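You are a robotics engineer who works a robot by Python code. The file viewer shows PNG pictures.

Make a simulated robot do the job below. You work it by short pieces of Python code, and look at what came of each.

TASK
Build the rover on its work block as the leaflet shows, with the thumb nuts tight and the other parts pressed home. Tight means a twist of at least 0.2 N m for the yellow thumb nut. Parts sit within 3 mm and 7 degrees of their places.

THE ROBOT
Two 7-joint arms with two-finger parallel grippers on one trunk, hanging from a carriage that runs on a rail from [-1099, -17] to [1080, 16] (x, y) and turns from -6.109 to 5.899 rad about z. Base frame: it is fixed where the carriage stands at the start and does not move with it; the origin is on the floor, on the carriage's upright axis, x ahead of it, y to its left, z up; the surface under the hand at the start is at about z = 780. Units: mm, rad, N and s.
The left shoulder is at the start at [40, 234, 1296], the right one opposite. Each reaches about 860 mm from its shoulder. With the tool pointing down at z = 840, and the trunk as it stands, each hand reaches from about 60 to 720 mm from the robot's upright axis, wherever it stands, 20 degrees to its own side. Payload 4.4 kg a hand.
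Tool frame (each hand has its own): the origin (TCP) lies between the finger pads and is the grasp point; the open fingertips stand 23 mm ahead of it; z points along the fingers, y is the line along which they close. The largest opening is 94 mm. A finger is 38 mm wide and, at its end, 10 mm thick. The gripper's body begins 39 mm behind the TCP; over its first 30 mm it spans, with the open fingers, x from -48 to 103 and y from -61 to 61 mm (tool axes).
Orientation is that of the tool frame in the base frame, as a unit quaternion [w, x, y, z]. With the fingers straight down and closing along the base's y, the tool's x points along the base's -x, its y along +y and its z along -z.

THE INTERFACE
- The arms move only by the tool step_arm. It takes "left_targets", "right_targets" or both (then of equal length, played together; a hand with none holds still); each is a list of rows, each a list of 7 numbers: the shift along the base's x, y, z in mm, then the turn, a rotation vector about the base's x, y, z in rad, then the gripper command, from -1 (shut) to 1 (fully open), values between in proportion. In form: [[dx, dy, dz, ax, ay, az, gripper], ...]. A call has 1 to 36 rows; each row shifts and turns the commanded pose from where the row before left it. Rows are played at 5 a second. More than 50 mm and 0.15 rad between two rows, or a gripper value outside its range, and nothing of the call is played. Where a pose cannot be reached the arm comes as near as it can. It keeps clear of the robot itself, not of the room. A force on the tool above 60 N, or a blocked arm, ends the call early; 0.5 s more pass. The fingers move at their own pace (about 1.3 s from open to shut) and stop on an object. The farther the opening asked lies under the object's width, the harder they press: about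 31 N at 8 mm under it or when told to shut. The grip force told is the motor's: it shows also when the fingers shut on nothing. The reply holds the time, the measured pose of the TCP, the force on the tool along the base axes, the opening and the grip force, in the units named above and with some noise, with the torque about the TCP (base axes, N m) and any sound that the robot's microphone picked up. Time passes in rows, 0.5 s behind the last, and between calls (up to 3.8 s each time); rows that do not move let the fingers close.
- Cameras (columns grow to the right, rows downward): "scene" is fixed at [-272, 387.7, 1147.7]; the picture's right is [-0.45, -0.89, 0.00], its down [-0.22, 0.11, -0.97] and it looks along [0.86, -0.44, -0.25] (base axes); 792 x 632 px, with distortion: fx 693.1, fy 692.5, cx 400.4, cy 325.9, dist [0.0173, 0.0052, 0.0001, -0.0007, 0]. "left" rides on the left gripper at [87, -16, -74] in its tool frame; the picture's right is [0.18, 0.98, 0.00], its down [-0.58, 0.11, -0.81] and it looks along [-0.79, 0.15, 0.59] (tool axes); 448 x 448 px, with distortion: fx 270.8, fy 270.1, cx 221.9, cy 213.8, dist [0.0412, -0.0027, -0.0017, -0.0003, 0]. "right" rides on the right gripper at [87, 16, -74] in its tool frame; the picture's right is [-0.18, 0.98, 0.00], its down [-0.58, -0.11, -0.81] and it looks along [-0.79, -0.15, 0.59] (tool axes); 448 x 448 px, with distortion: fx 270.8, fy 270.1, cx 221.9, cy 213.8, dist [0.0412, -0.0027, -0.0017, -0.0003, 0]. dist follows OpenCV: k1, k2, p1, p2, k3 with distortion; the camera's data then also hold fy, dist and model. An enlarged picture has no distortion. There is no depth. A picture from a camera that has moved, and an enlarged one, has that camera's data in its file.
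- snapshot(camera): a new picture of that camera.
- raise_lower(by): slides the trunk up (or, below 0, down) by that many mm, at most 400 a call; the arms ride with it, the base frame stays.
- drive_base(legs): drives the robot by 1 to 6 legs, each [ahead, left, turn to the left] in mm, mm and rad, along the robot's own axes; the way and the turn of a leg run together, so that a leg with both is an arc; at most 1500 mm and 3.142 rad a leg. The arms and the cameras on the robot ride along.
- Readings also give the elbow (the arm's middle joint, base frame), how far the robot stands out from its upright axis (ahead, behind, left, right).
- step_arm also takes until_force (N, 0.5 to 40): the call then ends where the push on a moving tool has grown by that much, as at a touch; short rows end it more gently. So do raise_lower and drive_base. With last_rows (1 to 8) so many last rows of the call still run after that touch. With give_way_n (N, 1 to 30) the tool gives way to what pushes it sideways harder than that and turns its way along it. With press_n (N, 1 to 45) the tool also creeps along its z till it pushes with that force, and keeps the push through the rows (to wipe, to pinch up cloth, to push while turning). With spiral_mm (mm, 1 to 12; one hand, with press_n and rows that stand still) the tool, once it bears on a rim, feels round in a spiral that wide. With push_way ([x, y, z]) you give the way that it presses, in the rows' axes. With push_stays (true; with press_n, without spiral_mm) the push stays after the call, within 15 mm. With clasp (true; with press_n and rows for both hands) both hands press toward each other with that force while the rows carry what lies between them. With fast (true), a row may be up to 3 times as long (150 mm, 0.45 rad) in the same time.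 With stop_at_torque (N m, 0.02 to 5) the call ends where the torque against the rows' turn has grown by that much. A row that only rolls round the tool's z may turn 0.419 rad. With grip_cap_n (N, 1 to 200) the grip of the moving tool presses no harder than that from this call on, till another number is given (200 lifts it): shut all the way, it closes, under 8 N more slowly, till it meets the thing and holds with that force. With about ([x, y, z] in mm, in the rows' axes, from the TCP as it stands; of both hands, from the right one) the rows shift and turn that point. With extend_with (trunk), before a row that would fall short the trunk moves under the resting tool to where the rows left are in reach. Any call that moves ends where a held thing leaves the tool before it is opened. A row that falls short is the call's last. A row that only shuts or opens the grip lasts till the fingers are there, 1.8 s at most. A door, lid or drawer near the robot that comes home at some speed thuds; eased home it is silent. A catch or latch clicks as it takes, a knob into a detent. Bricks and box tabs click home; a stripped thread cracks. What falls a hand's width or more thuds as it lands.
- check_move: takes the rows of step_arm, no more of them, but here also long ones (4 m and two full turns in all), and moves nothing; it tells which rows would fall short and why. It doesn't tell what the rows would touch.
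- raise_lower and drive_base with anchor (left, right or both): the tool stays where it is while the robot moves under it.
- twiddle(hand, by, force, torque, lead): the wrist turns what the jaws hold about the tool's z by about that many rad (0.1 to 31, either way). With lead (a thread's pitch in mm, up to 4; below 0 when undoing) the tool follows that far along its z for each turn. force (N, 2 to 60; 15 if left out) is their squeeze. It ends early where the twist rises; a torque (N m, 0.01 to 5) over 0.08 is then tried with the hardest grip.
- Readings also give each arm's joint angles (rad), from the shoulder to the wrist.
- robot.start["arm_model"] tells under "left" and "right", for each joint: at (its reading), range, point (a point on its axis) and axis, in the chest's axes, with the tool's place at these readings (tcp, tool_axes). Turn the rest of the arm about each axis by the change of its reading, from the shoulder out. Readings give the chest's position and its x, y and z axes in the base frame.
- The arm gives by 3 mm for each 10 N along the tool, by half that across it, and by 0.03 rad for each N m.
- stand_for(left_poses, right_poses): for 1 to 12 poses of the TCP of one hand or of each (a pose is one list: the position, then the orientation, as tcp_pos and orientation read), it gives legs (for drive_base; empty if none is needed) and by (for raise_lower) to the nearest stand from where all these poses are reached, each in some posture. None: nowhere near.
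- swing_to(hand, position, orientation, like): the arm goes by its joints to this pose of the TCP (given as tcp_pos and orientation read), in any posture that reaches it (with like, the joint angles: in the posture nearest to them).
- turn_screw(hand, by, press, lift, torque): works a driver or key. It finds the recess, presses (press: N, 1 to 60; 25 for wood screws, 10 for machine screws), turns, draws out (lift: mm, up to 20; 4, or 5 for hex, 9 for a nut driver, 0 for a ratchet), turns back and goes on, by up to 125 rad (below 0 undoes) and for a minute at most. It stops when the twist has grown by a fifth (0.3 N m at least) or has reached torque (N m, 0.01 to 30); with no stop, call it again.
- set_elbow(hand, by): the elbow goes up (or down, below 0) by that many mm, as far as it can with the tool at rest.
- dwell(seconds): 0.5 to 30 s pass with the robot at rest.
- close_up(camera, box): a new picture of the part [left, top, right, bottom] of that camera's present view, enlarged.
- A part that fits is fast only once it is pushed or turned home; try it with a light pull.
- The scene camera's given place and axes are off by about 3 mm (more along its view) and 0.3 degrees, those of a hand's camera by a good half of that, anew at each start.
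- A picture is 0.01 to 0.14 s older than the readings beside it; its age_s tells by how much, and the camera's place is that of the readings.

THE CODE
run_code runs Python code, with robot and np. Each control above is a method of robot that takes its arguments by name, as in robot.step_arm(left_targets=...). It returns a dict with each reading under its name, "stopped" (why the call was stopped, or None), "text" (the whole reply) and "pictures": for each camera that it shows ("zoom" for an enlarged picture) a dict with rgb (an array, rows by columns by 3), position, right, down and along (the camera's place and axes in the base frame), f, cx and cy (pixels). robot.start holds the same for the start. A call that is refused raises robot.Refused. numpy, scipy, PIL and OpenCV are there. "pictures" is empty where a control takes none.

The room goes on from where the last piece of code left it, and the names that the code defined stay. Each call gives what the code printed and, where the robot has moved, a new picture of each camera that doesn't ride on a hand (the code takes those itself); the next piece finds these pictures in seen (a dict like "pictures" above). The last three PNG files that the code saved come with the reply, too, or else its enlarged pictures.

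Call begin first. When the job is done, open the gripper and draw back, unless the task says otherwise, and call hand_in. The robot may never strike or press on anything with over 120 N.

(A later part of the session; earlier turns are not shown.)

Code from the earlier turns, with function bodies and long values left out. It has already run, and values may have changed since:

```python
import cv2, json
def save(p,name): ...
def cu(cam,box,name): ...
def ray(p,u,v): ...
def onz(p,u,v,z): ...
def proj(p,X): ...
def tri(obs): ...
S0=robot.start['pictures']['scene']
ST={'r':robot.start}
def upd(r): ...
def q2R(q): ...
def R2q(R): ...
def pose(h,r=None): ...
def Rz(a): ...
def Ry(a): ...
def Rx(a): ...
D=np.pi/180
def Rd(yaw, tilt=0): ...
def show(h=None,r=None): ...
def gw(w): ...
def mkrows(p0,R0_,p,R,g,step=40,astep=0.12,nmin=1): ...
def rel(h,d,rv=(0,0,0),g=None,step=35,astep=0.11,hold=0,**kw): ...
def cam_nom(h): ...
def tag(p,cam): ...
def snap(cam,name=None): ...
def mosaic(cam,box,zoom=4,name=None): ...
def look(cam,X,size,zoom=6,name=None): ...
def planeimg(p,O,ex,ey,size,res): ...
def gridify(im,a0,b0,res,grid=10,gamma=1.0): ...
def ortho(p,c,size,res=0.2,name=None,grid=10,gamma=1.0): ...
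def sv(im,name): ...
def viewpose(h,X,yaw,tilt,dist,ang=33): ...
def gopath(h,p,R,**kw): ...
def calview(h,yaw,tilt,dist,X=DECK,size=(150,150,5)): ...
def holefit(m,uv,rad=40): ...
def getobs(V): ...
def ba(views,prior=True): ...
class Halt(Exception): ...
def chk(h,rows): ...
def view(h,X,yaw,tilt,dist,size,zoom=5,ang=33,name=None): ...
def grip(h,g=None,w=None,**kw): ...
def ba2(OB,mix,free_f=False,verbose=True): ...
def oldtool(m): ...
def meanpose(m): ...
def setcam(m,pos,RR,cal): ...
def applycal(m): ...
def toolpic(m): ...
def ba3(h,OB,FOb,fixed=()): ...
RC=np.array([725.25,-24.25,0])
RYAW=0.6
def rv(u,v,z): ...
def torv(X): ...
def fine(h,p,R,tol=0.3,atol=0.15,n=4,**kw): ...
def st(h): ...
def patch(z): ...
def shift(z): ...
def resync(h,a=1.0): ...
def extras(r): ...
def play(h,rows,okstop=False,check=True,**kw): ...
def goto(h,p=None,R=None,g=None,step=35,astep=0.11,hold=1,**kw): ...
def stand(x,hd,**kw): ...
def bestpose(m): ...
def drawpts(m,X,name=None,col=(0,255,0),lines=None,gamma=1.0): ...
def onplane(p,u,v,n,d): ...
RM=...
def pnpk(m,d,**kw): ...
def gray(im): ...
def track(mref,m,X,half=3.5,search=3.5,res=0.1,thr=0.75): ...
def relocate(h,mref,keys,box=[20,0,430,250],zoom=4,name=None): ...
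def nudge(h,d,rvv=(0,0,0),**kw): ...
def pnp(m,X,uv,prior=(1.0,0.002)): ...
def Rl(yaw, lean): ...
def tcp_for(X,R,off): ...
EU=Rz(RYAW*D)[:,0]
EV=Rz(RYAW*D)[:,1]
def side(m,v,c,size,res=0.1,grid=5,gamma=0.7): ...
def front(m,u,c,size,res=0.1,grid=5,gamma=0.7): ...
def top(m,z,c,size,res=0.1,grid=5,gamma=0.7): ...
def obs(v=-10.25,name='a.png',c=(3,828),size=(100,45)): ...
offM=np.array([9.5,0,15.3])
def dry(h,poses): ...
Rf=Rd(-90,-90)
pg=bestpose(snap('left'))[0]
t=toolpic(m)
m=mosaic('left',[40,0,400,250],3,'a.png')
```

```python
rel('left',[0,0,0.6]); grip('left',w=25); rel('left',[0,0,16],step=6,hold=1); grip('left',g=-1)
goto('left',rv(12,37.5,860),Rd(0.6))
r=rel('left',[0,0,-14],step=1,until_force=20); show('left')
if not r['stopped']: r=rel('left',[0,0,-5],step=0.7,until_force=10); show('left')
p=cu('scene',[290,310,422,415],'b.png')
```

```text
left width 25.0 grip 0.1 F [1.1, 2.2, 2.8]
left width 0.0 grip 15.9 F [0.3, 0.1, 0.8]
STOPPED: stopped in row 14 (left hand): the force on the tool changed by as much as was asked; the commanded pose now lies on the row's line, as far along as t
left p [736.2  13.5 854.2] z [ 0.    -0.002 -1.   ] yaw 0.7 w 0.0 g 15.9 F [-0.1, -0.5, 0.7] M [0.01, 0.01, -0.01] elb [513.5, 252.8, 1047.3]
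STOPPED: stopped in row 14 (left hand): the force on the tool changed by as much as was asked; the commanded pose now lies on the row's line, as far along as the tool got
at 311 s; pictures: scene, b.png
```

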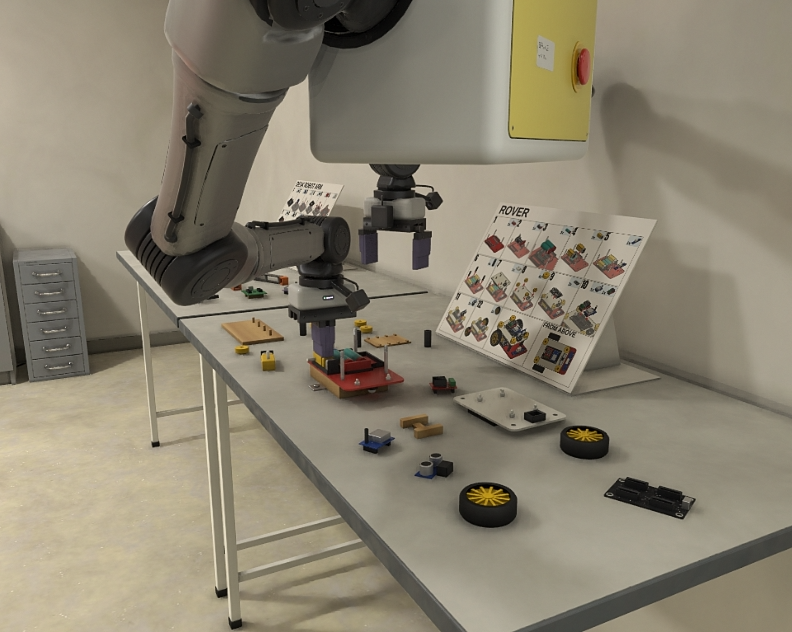

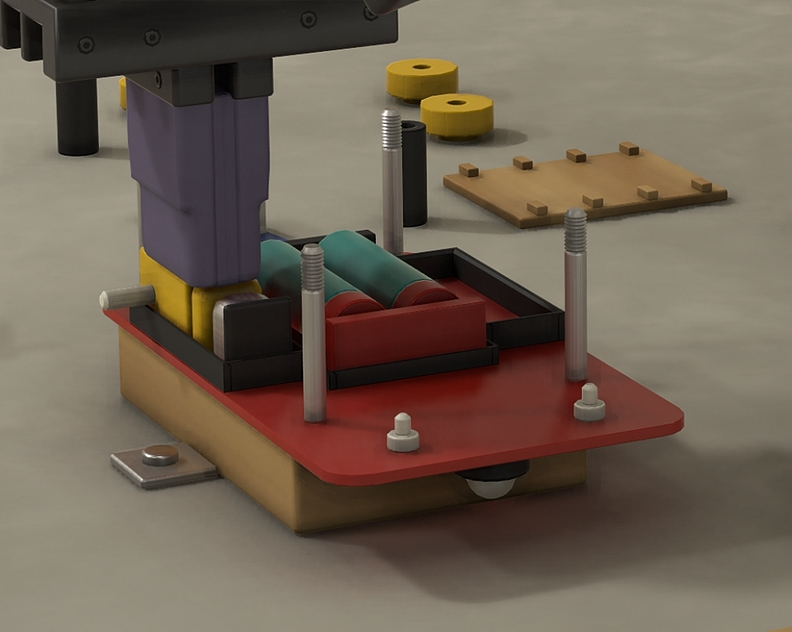

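```python
rel('left',[0,0,60],step=20); grip('left',g=1); goto('left',[735,80,950],Rd(-50))
ML=view('left',rv(0,20,825),-90,-25,250,(170,80,60),zoom=5,name='a.png')
```

```text
left width 94.0 grip 0.1 F [-0.3, 0.0, 0.4]
left p [725.8  97.3 928. ] z [ 0.003 -0.42  -0.908] yaw -89.9 w 94.0 g 0.1 F [0.3, -0.3, 0.5] M [0.0, 0.0, 0.0] elb [485.0, 391.1, 1077.5]
at 319 s; pictures: scene, a.png
```

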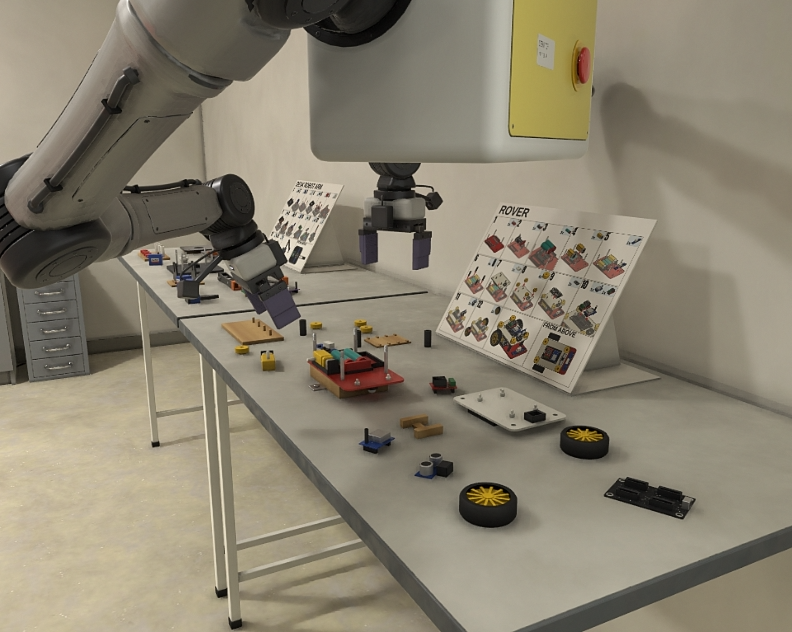

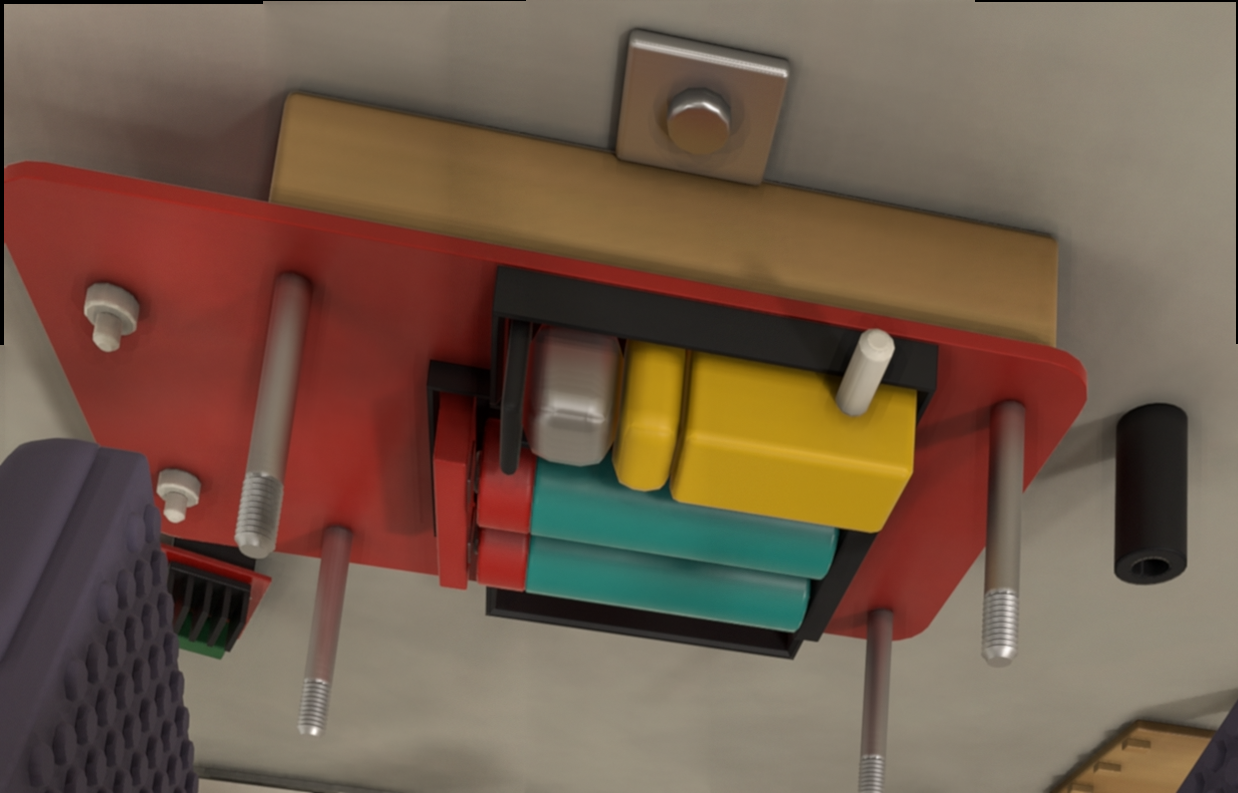

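```python
p,R=pnpk(ML,{'pF+':(253,549),'pF-':(311,732),'pR+':(999,659),'peg+':(106,343),'peg-':(175,516),'mF++':(493,318),'mR++':(937,392),'mF--':(487,614),'mR--':(796,659)},prior=(2.5,0.002))
sv(np.vstack([side(ML,46.2,(8,822),(90,40)),side(ML,48.7,(8,822),(90,40))]),'a.png')
print(torv(onplane(ML,877,343,EV,EV@rv(0,59.2,0))))
```

```text
pnp shift [-0.91  1.74 -0.83] [-0.01 -0.07 -0.11] res [0.83 1.08 0.82 0.15 0.39 0.75 0.09 0.14 0.38]
tool in rover [  0.92 122.85 926.41] rot [-90.76 -24.82   0.54] cmd [  1.26 121.78 927.43]
[ 29.259  59.2   819.704]
at 319 s; pictures: a.png
```

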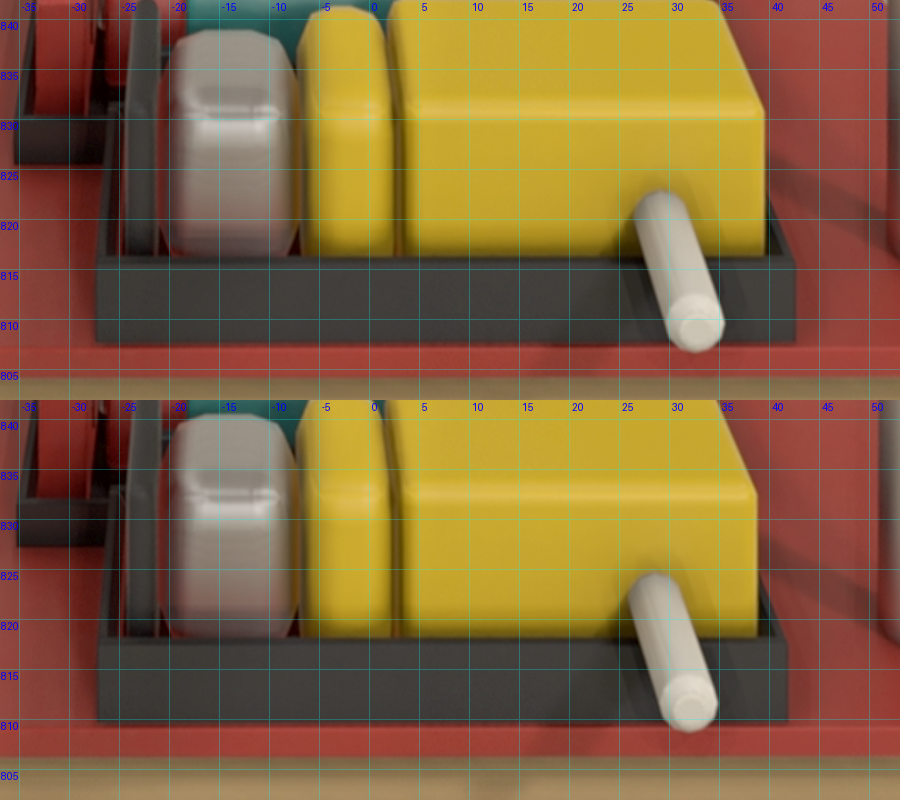

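```python
RMloc={k:torv(v) for k,v in RM.items()}
def setrover(x,y,yaw):
    global RC,RYAW,EU,EV
    RC=np.array([x,y,0.]); RYAW=yaw; EU=Rz(RYAW*D)[:,0]; EV=Rz(RYAW*D)[:,1]
    for k,v in RMloc.items(): RM[k]=rv(*v)
setrover(725.7,-25.7,0.7)
goto('left',[725,110,950],Rd(-90)); stand(485,0.617); show()
M2a=view('left',[875,66,792],-100,15,200,(90,60,40),zoom=5,name='b.png')
ortho(M2a,[875,66,798.5],(100,70),0.1,'c.png',gamma=0.7,grid=5);
```

```text
stand [481.3, 8.6, 0.619] None
left p [871.8 112.  949.7] z [ 0.003  0.003 -1.   ] yaw -90.0 w 94.0 g 0.0 F [-1.0, 0.7, 0.5] M [0.02, -0.04, -0.02] elb [677.3, 374.0, 1127.9]
right p [ 937.  -137.7  980. ] z [ 0. -0. -1.] yaw 120.4 w 93.6 g 0.0 F [0.4, 0.7, 0.0] M [-0.01, -0.01, 0.0] elb [897.6, -439.9, 1262.0]
left p [874.5  62.6 888.8] z [ 0.046  0.256 -0.965] yaw -99.9 w 94.0 g 0.0 F [-0.3, 0.5, 0.3] M [0.02, -0.03, 0.02] elb [703.0, 294.6, 1119.5]
at 325 s; pictures: scene, b.png, c.png
```

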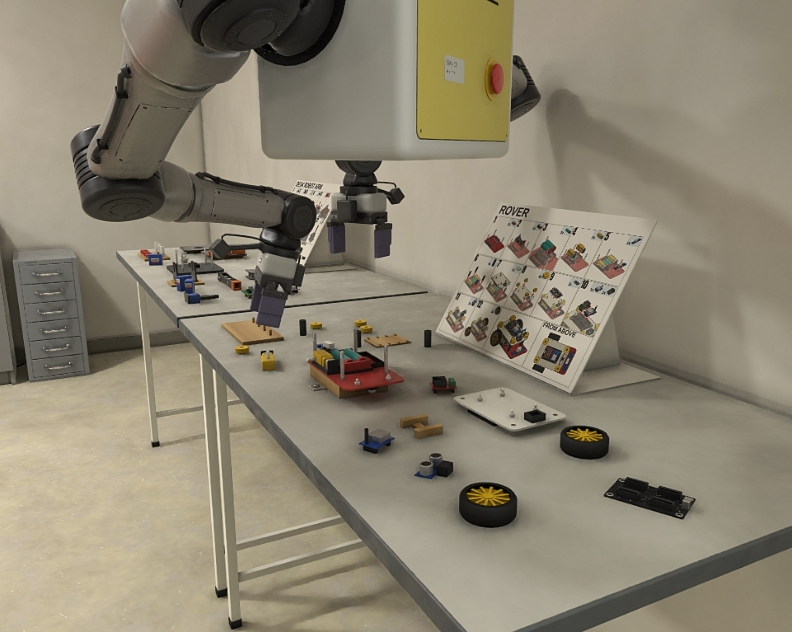

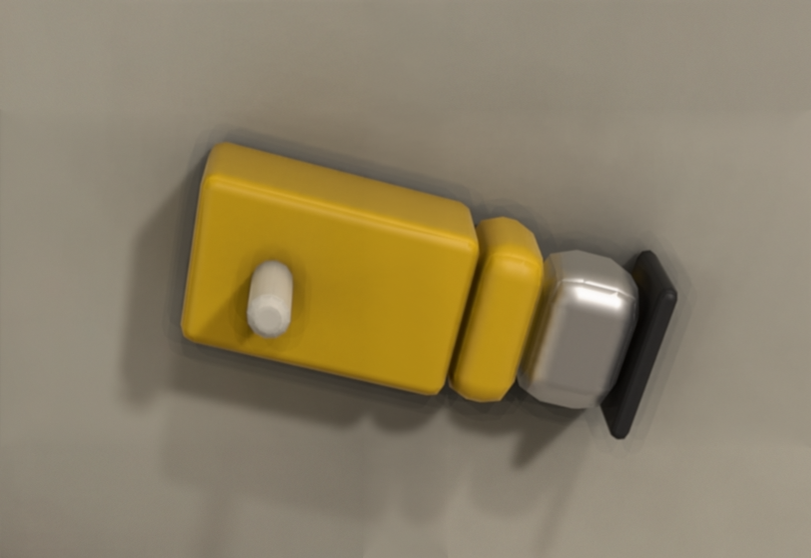

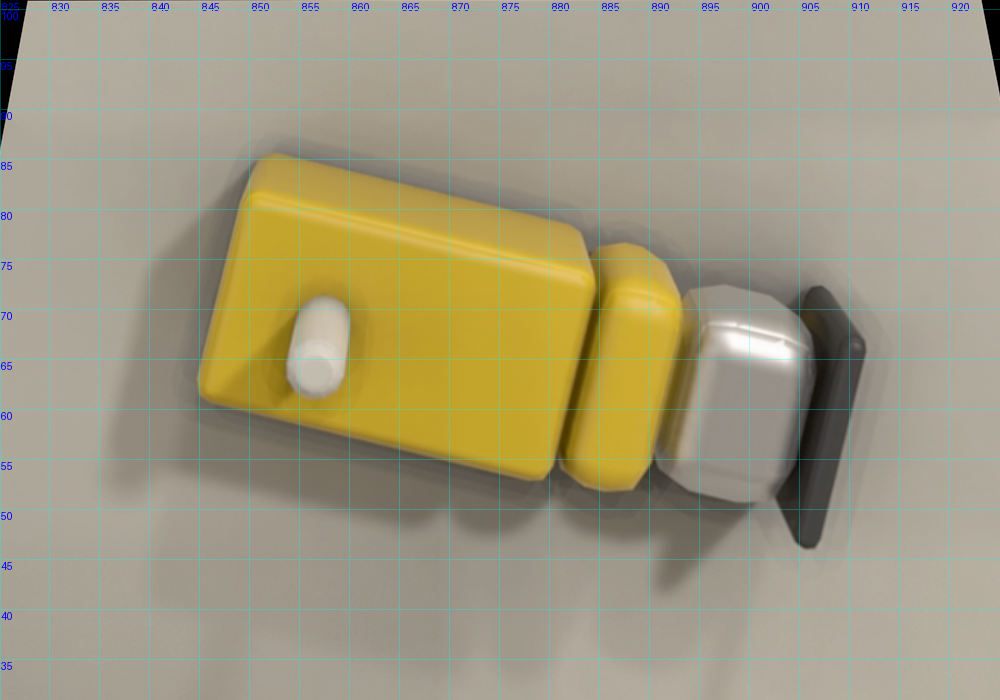

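```python
MC=np.array([878.2,64.1,789.25]); Rp=Rd(-90-13.5); grip('left',w=80)
goto('left',tcp_for(MC+[0,0,60],Rp,offM),Rp); goto('left',tcp_for(MC+[0,0,25],Rp,offM),Rp); goto('left',tcp_for(MC,Rp,offM),Rp,step=4,until_force=4); show('left')
r=grip('left',g=-1,grip_cap_n=25); assert 62<r['left_width']<66
rel('left',[0,0,25],step=8); rel('left',[0,25,60])
mh=mosaic('left',[60,80,380,250],3,'a.png')
goto('left',[760,135,900],Rd(-90,-45)); goto('left',[730,135,870],Rf)
goto('left',tcp_for([730,107,803],Rf,offM),Rf,step=15); show('left')
r=rel('left',[0,0,-16],step=1.5,until_force=3); show('left'); assert r['stopped']
grip('left',w=80); rel('left',[0,0,40],step=10); goto('left',[730,145,900],Rf)
goto('left',[730,130,910],Rd(-90,-45)); goto('left',[730,110,900],Rd(-90))
m=look('left',[730,107,795],(80,50,30),zoom=4); ortho(m,[730,110,802],(90,50),0.1,'b.png',gamma=0.7,grid=5);
```

```text
left width 80.1 grip 0.1 F [0.4, 0.1, -0.4]
left p [876.1  53.9 804.2] z [-0.001  0.002 -1.   ] yaw -103.6 w 80.1 g 0.1 F [0.5, -0.4, 0.5] M [0.01, 0.01, 0.02] elb [673.3, 287.9, 1068.4]
left width 64.2 grip 23.9 F [-1.0, -0.4, 0.2]
left p [730.2 123.1 810.4] z [ 0.004 -1.    -0.002] yaw -89.8 w 64.2 g 24.0 F [-1.0, 1.1, -0.4] M [0.0, 0.01, 0.0] elb [450.0, 365.4, 959.2]
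STOPPED: stopped in row 8 (left hand): the force on the tool changed by as much as was asked; the commanded pose now lies on the row's line, as far along as th
left p [730.9 122.4 803.5] z [ 0. -1.  0.] yaw -90.0 w 64.2 g 23.5 F [-0.6, -0.5, 0.3] M [-0.01, -0.04, 0.01] elb [449.8, 363.7, 955.1]
STOPPED: stopped in row 8 (left hand): the force on the tool changed by as much as was asked; the commanded pose now lies on the row's line, as far along as the tool got
left width 79.9 grip 0.1 F [-0.1, 0.1, 0.6]
at 349 s; pictures: scene, a.png, b.png
```

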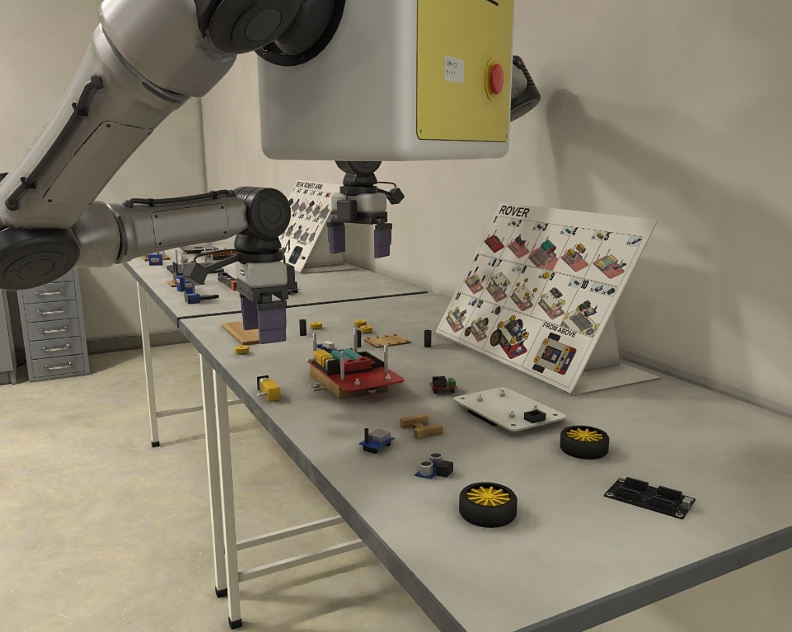

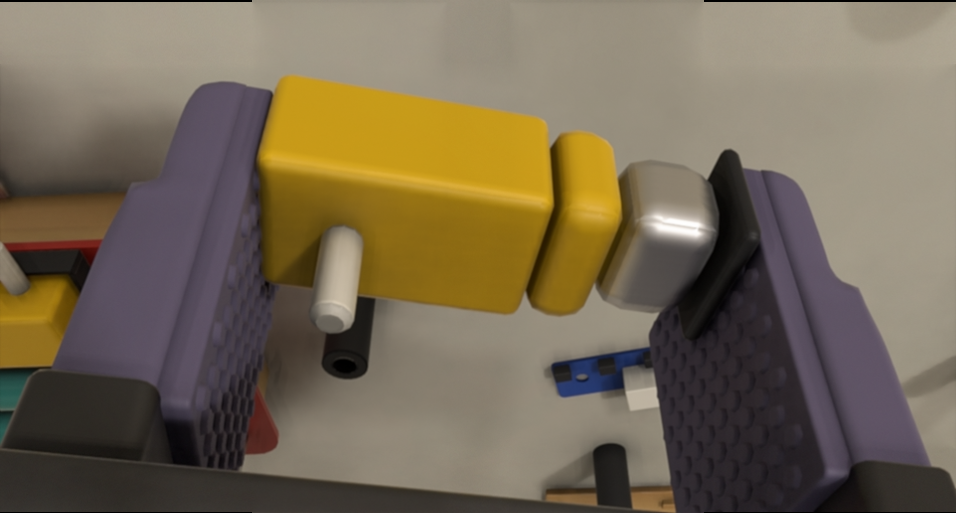

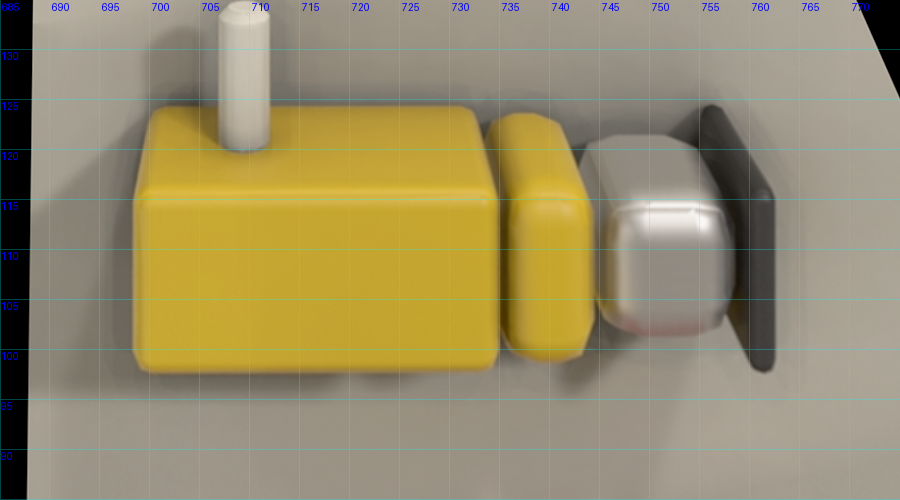

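```python
goto('left',[860,230,1000],Rd(-90,-20)); stand(340,0.617); show()
goto('right',[740,0,960],Rd(180)); grip('right',w=32); goto('right',[724.5,106.9,900],Rd(180)); goto('right',[724.5,106.9,845],Rd(180)); show()
m=look('right',[730,107,795],(80,40,30),zoom=4); ortho(m,[730,110,802],(90,50),0.1,'b.png',gamma=0.7,grid=5);
```

```text
stand [338.5, 4.2, 0.614] None
left p [716.4 227.8 999. ] z [ 0.001 -0.341 -0.94 ] yaw -90.1 w 79.9 g 0.0 F [1.1, -0.5, -1.1] M [-0.02, 0.01, -0.04] elb [453.6, 476.0, 1127.2]
right p [ 792.3 -141.   979.6] z [ 0.003  0.001 -1.   ] yaw 120.4 w 93.6 g 0.0 F [0.5, 0.3, 0.0] M [-0.01, 0.02, 0.05] elb [755.5, -440.8, 1264.0]
right width 31.7 grip 0.0 F [-0.5, 0.1, 0.6]
left p [717.4 227.7 998.4] z [-0.   -0.34 -0.94] yaw -90.1 w 79.9 g 0.1 F [0.1, 0.6, -0.2] M [0.02, 0.0, -0.02] elb [453.6, 476.0, 1127.2]
right p [723.  107.7 845.1] z [ 0.002 -0.004 -1.   ] yaw -179.9 w 31.7 g 0.1 F [-0.1, -0.5, -0.1] M [0.01, -0.02, 0.04] elb [793.9, -206.6, 1058.3]
at 360 s; pictures: scene, b.png
```

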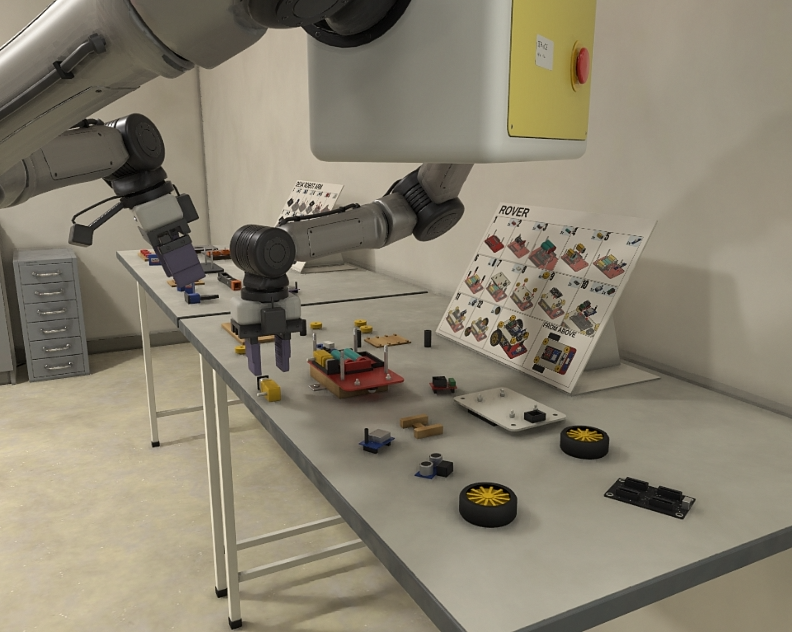

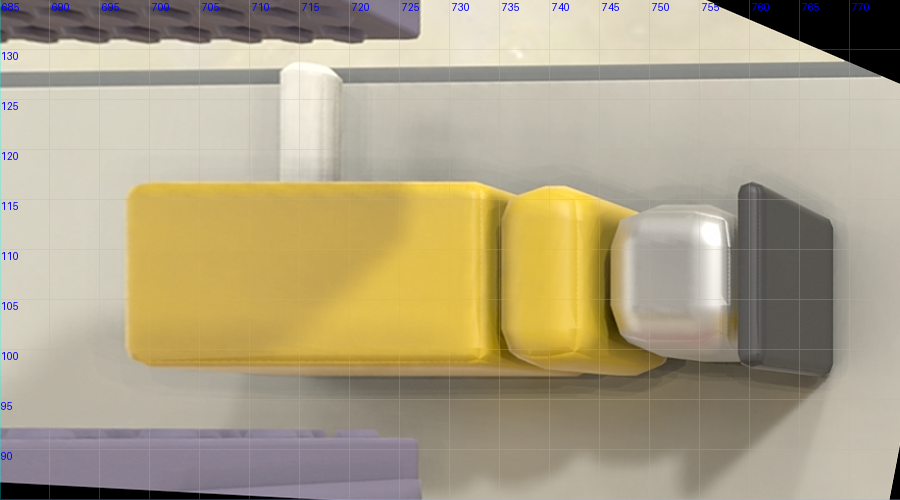

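```python
goto('right',[724.3,107.3,819.3],Rd(180),step=4,until_force=4); show('right')
r=grip('right',g=-1,grip_cap_n=25); print(bestpose(snap('right'))[0]); assert 17<r['right_width']<19
rel('right',[0,0,25],step=8); goto('right',[730,70,935]); goto('right',[740,0,935],Rd(90)); goto('right',rv(13.5,-37,920),Rd(RYAW)); show('right')
goto('right',rv(13.5,-37,861),Rd(RYAW),step=15); show('right')
p,R=viewpose('left',rv(3,-10,828),-90,-22,290); goto('left',p,R); show('left')
ML=look('left',rv(0,0,835),(130,90,50),zoom=6,name='a.png')
MR=mosaic('right',[50,0,410,250],4,'b.png')
```

```text
right p [723.6 106.8 819.1] z [-0.002  0.004 -1.   ] yaw 179.8 w 31.7 g 0.0 F [0.0, 0.1, -0.4] M [0.04, 0.02, -0.01] elb [790.9, -206.8, 1050.1]
right width 18.3 grip 23.4 F [0.4, -0.4, -0.6]
[723.529 107.07  819.164]
right p [738.4 -65.1 919.5] z [ 0.004  0.006 -1.   ] yaw 0.8 w 18.3 g 22.8 F [-0.4, 0.3, -1.0] M [0.01, -0.01, 0.01] elb [728.0, -392.2, 1095.8]
right p [739.8 -62.1 861. ] z [ 0.002  0.004 -1.   ] yaw 0.9 w 18.3 g 22.9 F [-0.3, -0.2, -0.1] M [0.02, -0.01, -0.03] elb [707.7, -383.1, 1070.0]
left p [729.4  94.8 959.6] z [-0.004 -0.373 -0.928] yaw -90.1 w 79.9 g 0.1 F [0.1, -0.4, 0.6] M [-0.02, 0.02, 0.02] elb [502.5, 390.8, 1094.4]
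at 376 s; pictures: scene, a.png, b.png
```

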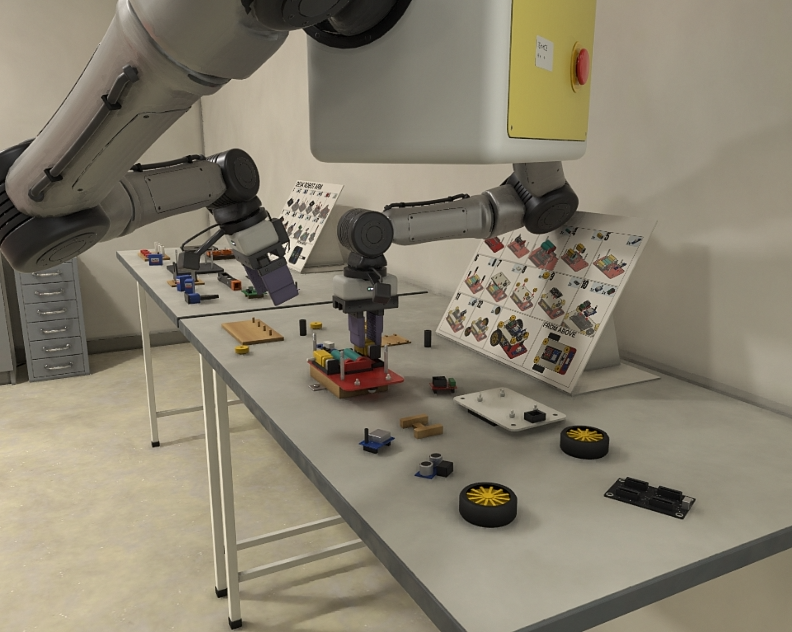

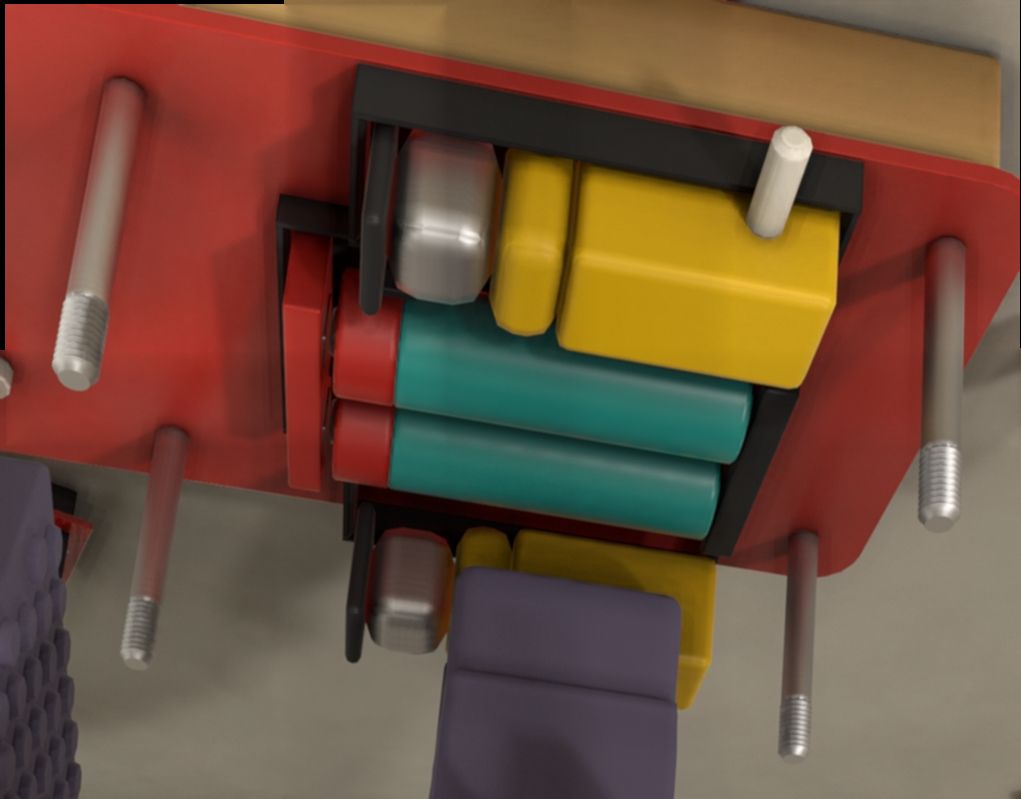

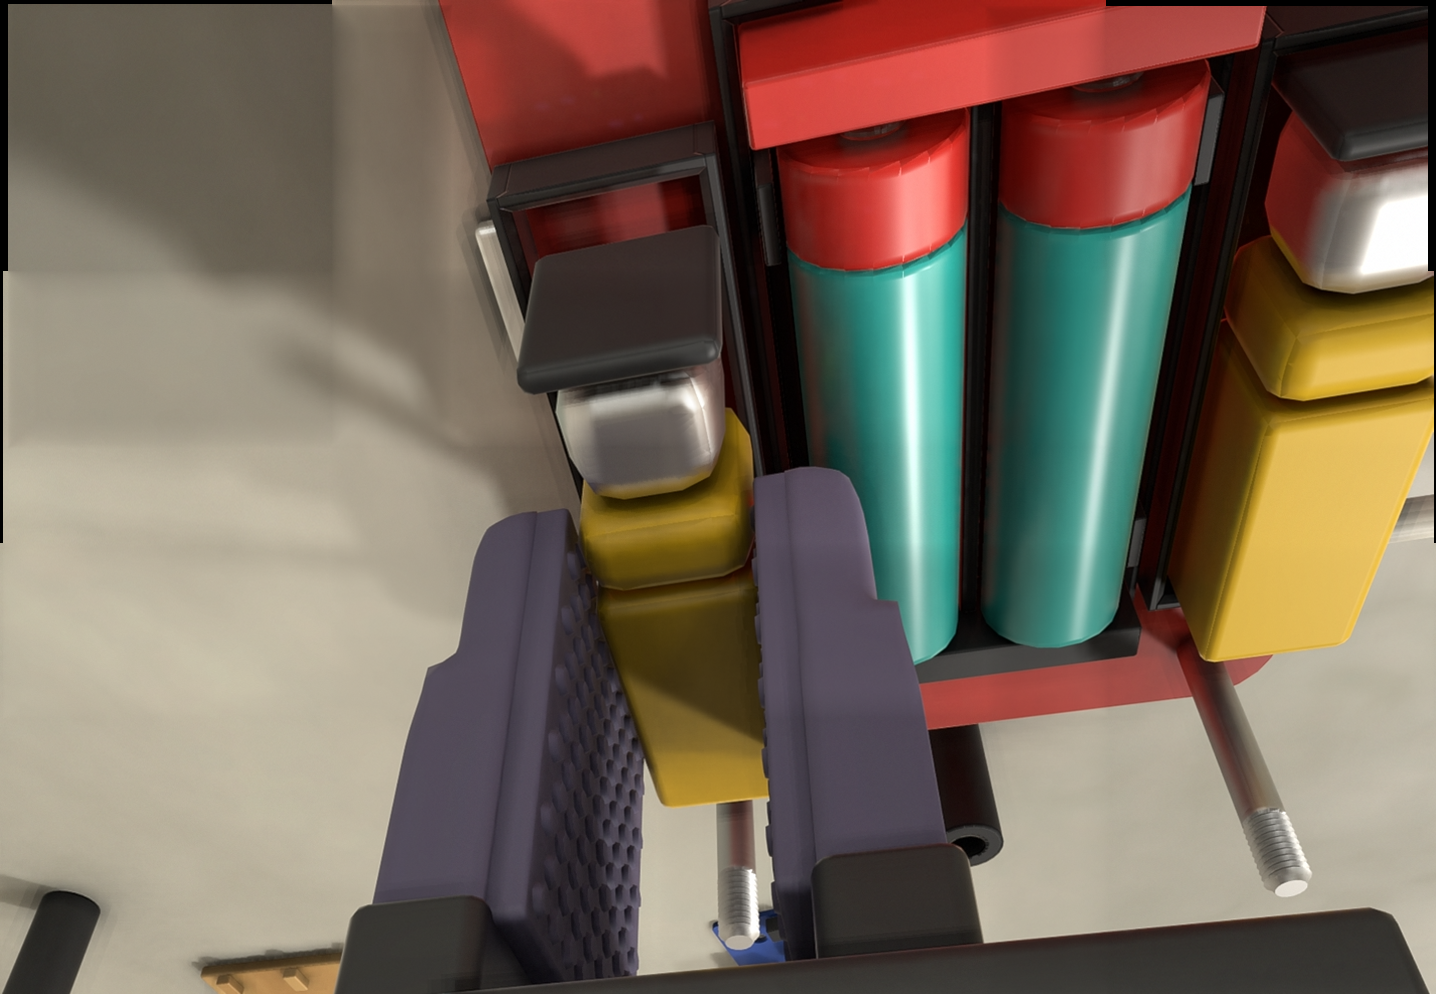

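```python
def elbow(h,by):
    r=upd(robot.set_elbow(hand=h,by=by)); extras(r); print('elbow',r[h+'_elbow'],r['stopped']); resync(h,0.5); return r
def leafdist(e):
    a=np.array([-307,780.]); b=np.array([-445,1050.]); q=np.array(e[1:]); t=np.clip((q-a)@(b-a)/((b-a)@(b-a)),0,1); d=np.linalg.norm(q-a-t*(b-a))
    dx=max(0,515-e[0],e[0]-935); return float(np.hypot(d,dx))
print(leafdist(ST['r']['right_elbow']))
pnpk(ML,{'pF+':(75,380),'pF-':(136,662),'pR+':(939,523),'pR-':(792,756),'mF++':(352,117),'mR++':(862,212)},prior=(2,0.002))
sv(side(ML,-27.8,(7.5,830),(90,40)),'a.png')
p0,R0_=pnpk(MR,{'pR-':(739,941),'pR+':(1291,887),'mF--':(486,201),'mF-+':(716,153),'midF-':(709,10),'mR+-':(1150,610)},prior=(2,0.002))
t=toolpic(MR)
for zt in (16.3,17.3,18.3):
    print(zt,'cap bottom',onplane(t,625,241,[0,0,1],zt+22-.3).round(1),'cap top back',onplane(t,620,379,[0,0,1],zt).round(1),'far top',onplane(t,720,802,[0,0,1],zt+.3).round(1))
elbow('right',110); print(leafdist(ST['r']['right_elbow'])); show('right')
MR2=mosaic('right',[50,0,410,250],4)
d=track(MR,MR2,{k:RM[k] for k in ['pR-','pR+','mF--','mF-+','mR+-']}); p,R=pnpk(MR2,d,prior=(2,0.002))
```

```text
62.21763936064746
pnp shift [-0.47  0.78 -1.13] [ 0.05 -0.03  0.07] res [0.16 0.24 0.44 0.18 0.63 0.17]
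tool in rover [  5.06 120.94 958.14] rot [-90.75 -21.86   0.04] cmd [  4.76 119.54 958.7 ]
pnp shift [-1.11  1.58  1.35] [-0.06 -0.01  0.09] res [0.17 0.18 0.09 0.1  0.13 0.32]
tool in rover [ 13.53 -35.25 862.26] rot [ 0.19 -0.12  0.12] cmd [ 13.55 -36.87 861.  ]
16.3 cap bottom [36.9  0.3 38. ] cap top back [35.1  0.2 16.3] far top [-25.7  -1.   16.6]
17.3 cap bottom [36.5  0.2 39. ] cap top back [34.6  0.  17.3] far top [-26.9  -1.2  17.6]
18.3 cap bottom [36.1  0.  40. ] cap top back [34.  -0.1 18.3] far top [-28.2  -1.4  18.6]
elbow [818.2, -340.9, 1177.9] None
164.90973288438747
right p [740.3 -63.8 862.6] z [-0.002 -0.002 -1.   ] yaw 0.8 w 18.3 g 23.4 F [0.0, 0.9, -0.1] M [0.0, 0.02, -0.06] elb [818.2, -340.9, 1177.9]
pnp shift [-0.73  1.74  0.72] [-0.04  0.01  0.08] res [0.14 0.05 0.13 0.11 0.02]
tool in rover [ 13.5  -35.85 863.17] rot [ 0.13  0.09 -0.21] cmd [ 13.84 -37.57 861.8 ]
at 378 s; pictures: scene, a.png
```

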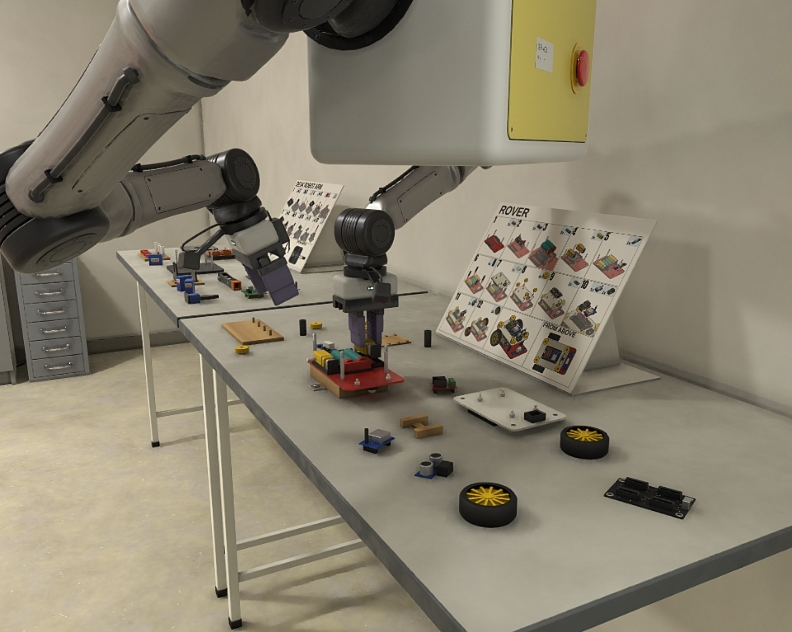

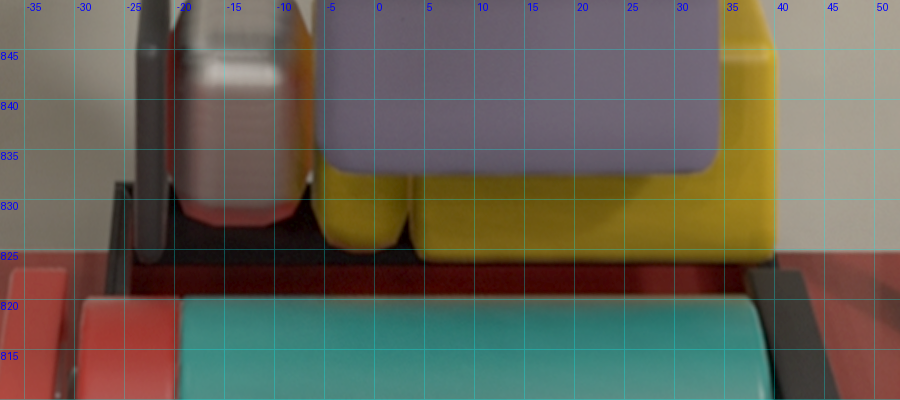

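```python
s=snap('scene'); 
for box in [(540,330,600,395),(600,215,665,280),(435,290,490,345)]:
    l,t_,r_,b=box; print(cv2.phaseCorrelate(gray(S0['rgb'][t_:b,l:r_]),gray(s['rgb'][t_:b,l:r_])))
_play=play
def play(h,rows,**kw):
    r=_play(h,rows,**kw)
    e=r['right_elbow']
    if h=='right' and (leafdist(e)<125 or e[1]<-462): print('!! ELBOW',e,round(leafdist(e)))
    return r
nudge('right',[-0.8,-1.1,-3])
r=rel('right',[0,0,-16],step=1,until_force=6); show('right'); print(torv(bestpose(snap('right'))[0]))
m=mosaic('right',[50,0,410,250],3,'a.png')
```

```text
((-0.0555465051447932, -0.00525435230682092), 0.9147579195874709)
((0.009310501687323836, 0.0041050071310522185), 0.9533606592887713)
((-0.01585209932443732, 0.0058282844199695205), 0.9961519090996849)
STOPPED: stopped in row 6 (right hand): the force on the tool changed by as much as was asked; the commanded pose now lies on the row's line, as far along as t
right p [739.7 -63.9 854.6] z [-0.002 -0.002 -1.   ] yaw 0.8 w 18.3 g 23.3 F [-0.9, -0.9, -0.1] M [0.0, 0.04, -0.01] elb [818.2, -340.7, 1175.7]
STOPPED: stopped in row 6 (right hand): the force on the tool changed by as much as was asked; the commanded pose now lies on the row's line, as far along as the tool got
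[ 13.886 -38.497 854.625]
at 380 s; pictures: scene, a.png
```

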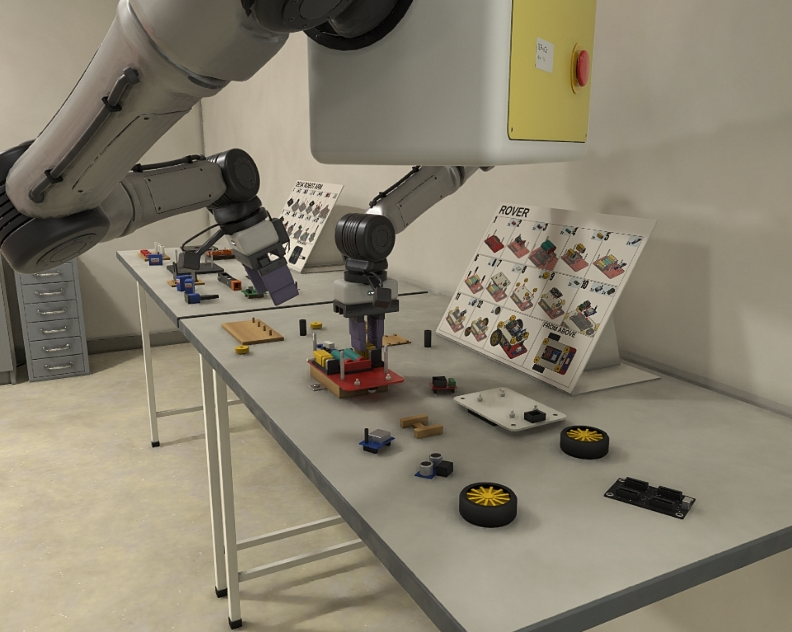

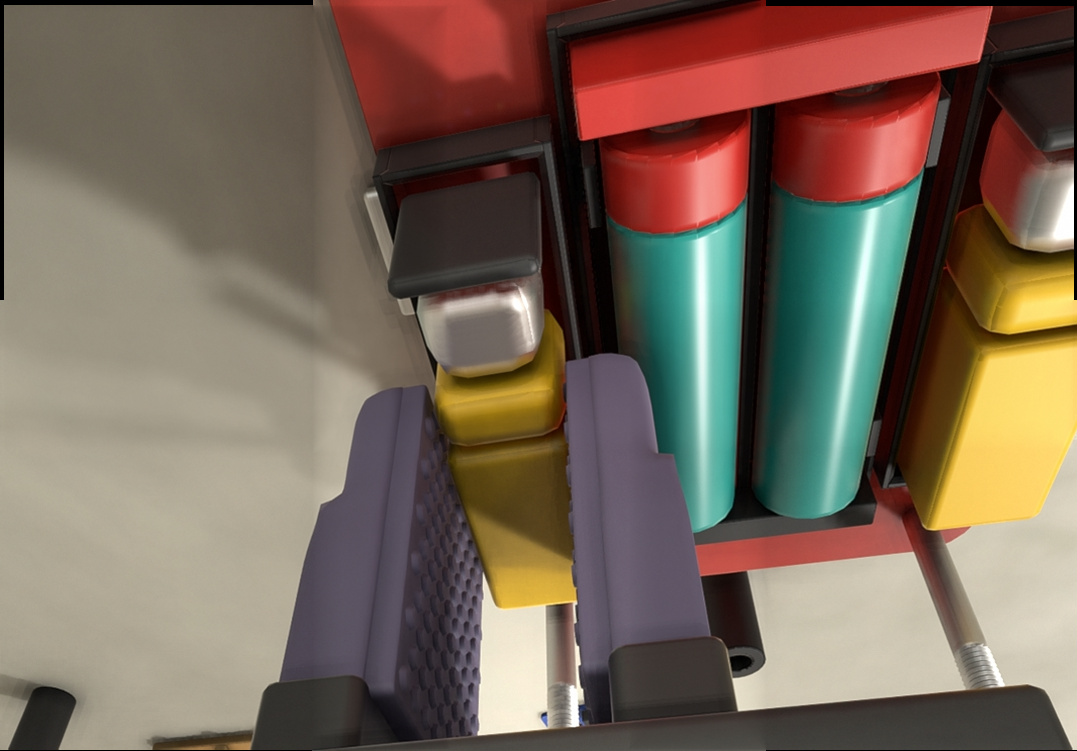

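```python
d=track(MR,m,{k:RM[k] for k in ['mF--','mF-+','mR+-']}); d.update({'midF-':(547,27)}); p,R=pnpk(m,d,prior=(2,0.002))
m2=look('left',rv(0,0,835),(130,90,50),zoom=6); d=track(ML,m2,{k:RM[k] for k in ['pF+','pF-','pR+','pR-','mF++','mR++']}); pnpk(m2,d,prior=(2,0.002))
sv(side(m2,-27.8,(7.5,830),(90,40)),'a.png')
```

```text
pnp shift [-0.16  1.71  0.41] [-0.02  0.01  0.11] res [0.48 0.23 0.16 0.1 ]
tool in rover [ 13.75 -36.79 855.03] rot [ 0.17  0.1  -0.17] cmd [ 13.53 -38.37 854.6 ]
pnp shift [-0.2   0.61 -1.1 ] [ 0.02  0.   -0.01] res [0.06 0.06 0.07 0.02 0.03 0.1 ]
tool in rover [  5.31 120.71 958.24] rot [-90.82 -21.91   0.01] cmd [  4.76 119.54 958.7 ]
at 380 s; pictures: a.png
```

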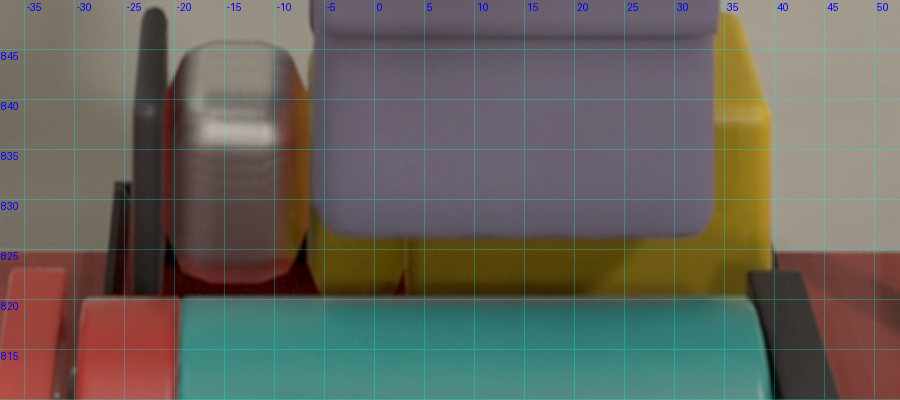

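```python
nudge('right',[-1.1,0,0.7])
r=rel('right',[0,0,-12],step=1,until_force=6); show('right'); print(torv(bestpose(snap('right'))[0]))
m=mosaic('right',[50,0,410,250],3,'a.png')
```

```text
STOPPED: stopped in row 11 (right hand): the force on the tool changed by as much as was asked; the commanded pose now lies on the row's line, as far along as 
right p [738.8 -65.6 848. ] z [ 0.    -0.006 -1.   ] yaw 0.7 w 18.3 g 23.1 F [-1.0, 0.4, -0.2] M [0.02, -0.02, -0.02] elb [816.9, -335.7, 1171.9]
STOPPED: stopped in row 11 (right hand): the force on the tool changed by as much as was asked; the commanded pose now lies on the row's line, as far along as the tool got
[ 12.887 -39.182 847.886]
at 383 s; pictures: scene, a.png
```

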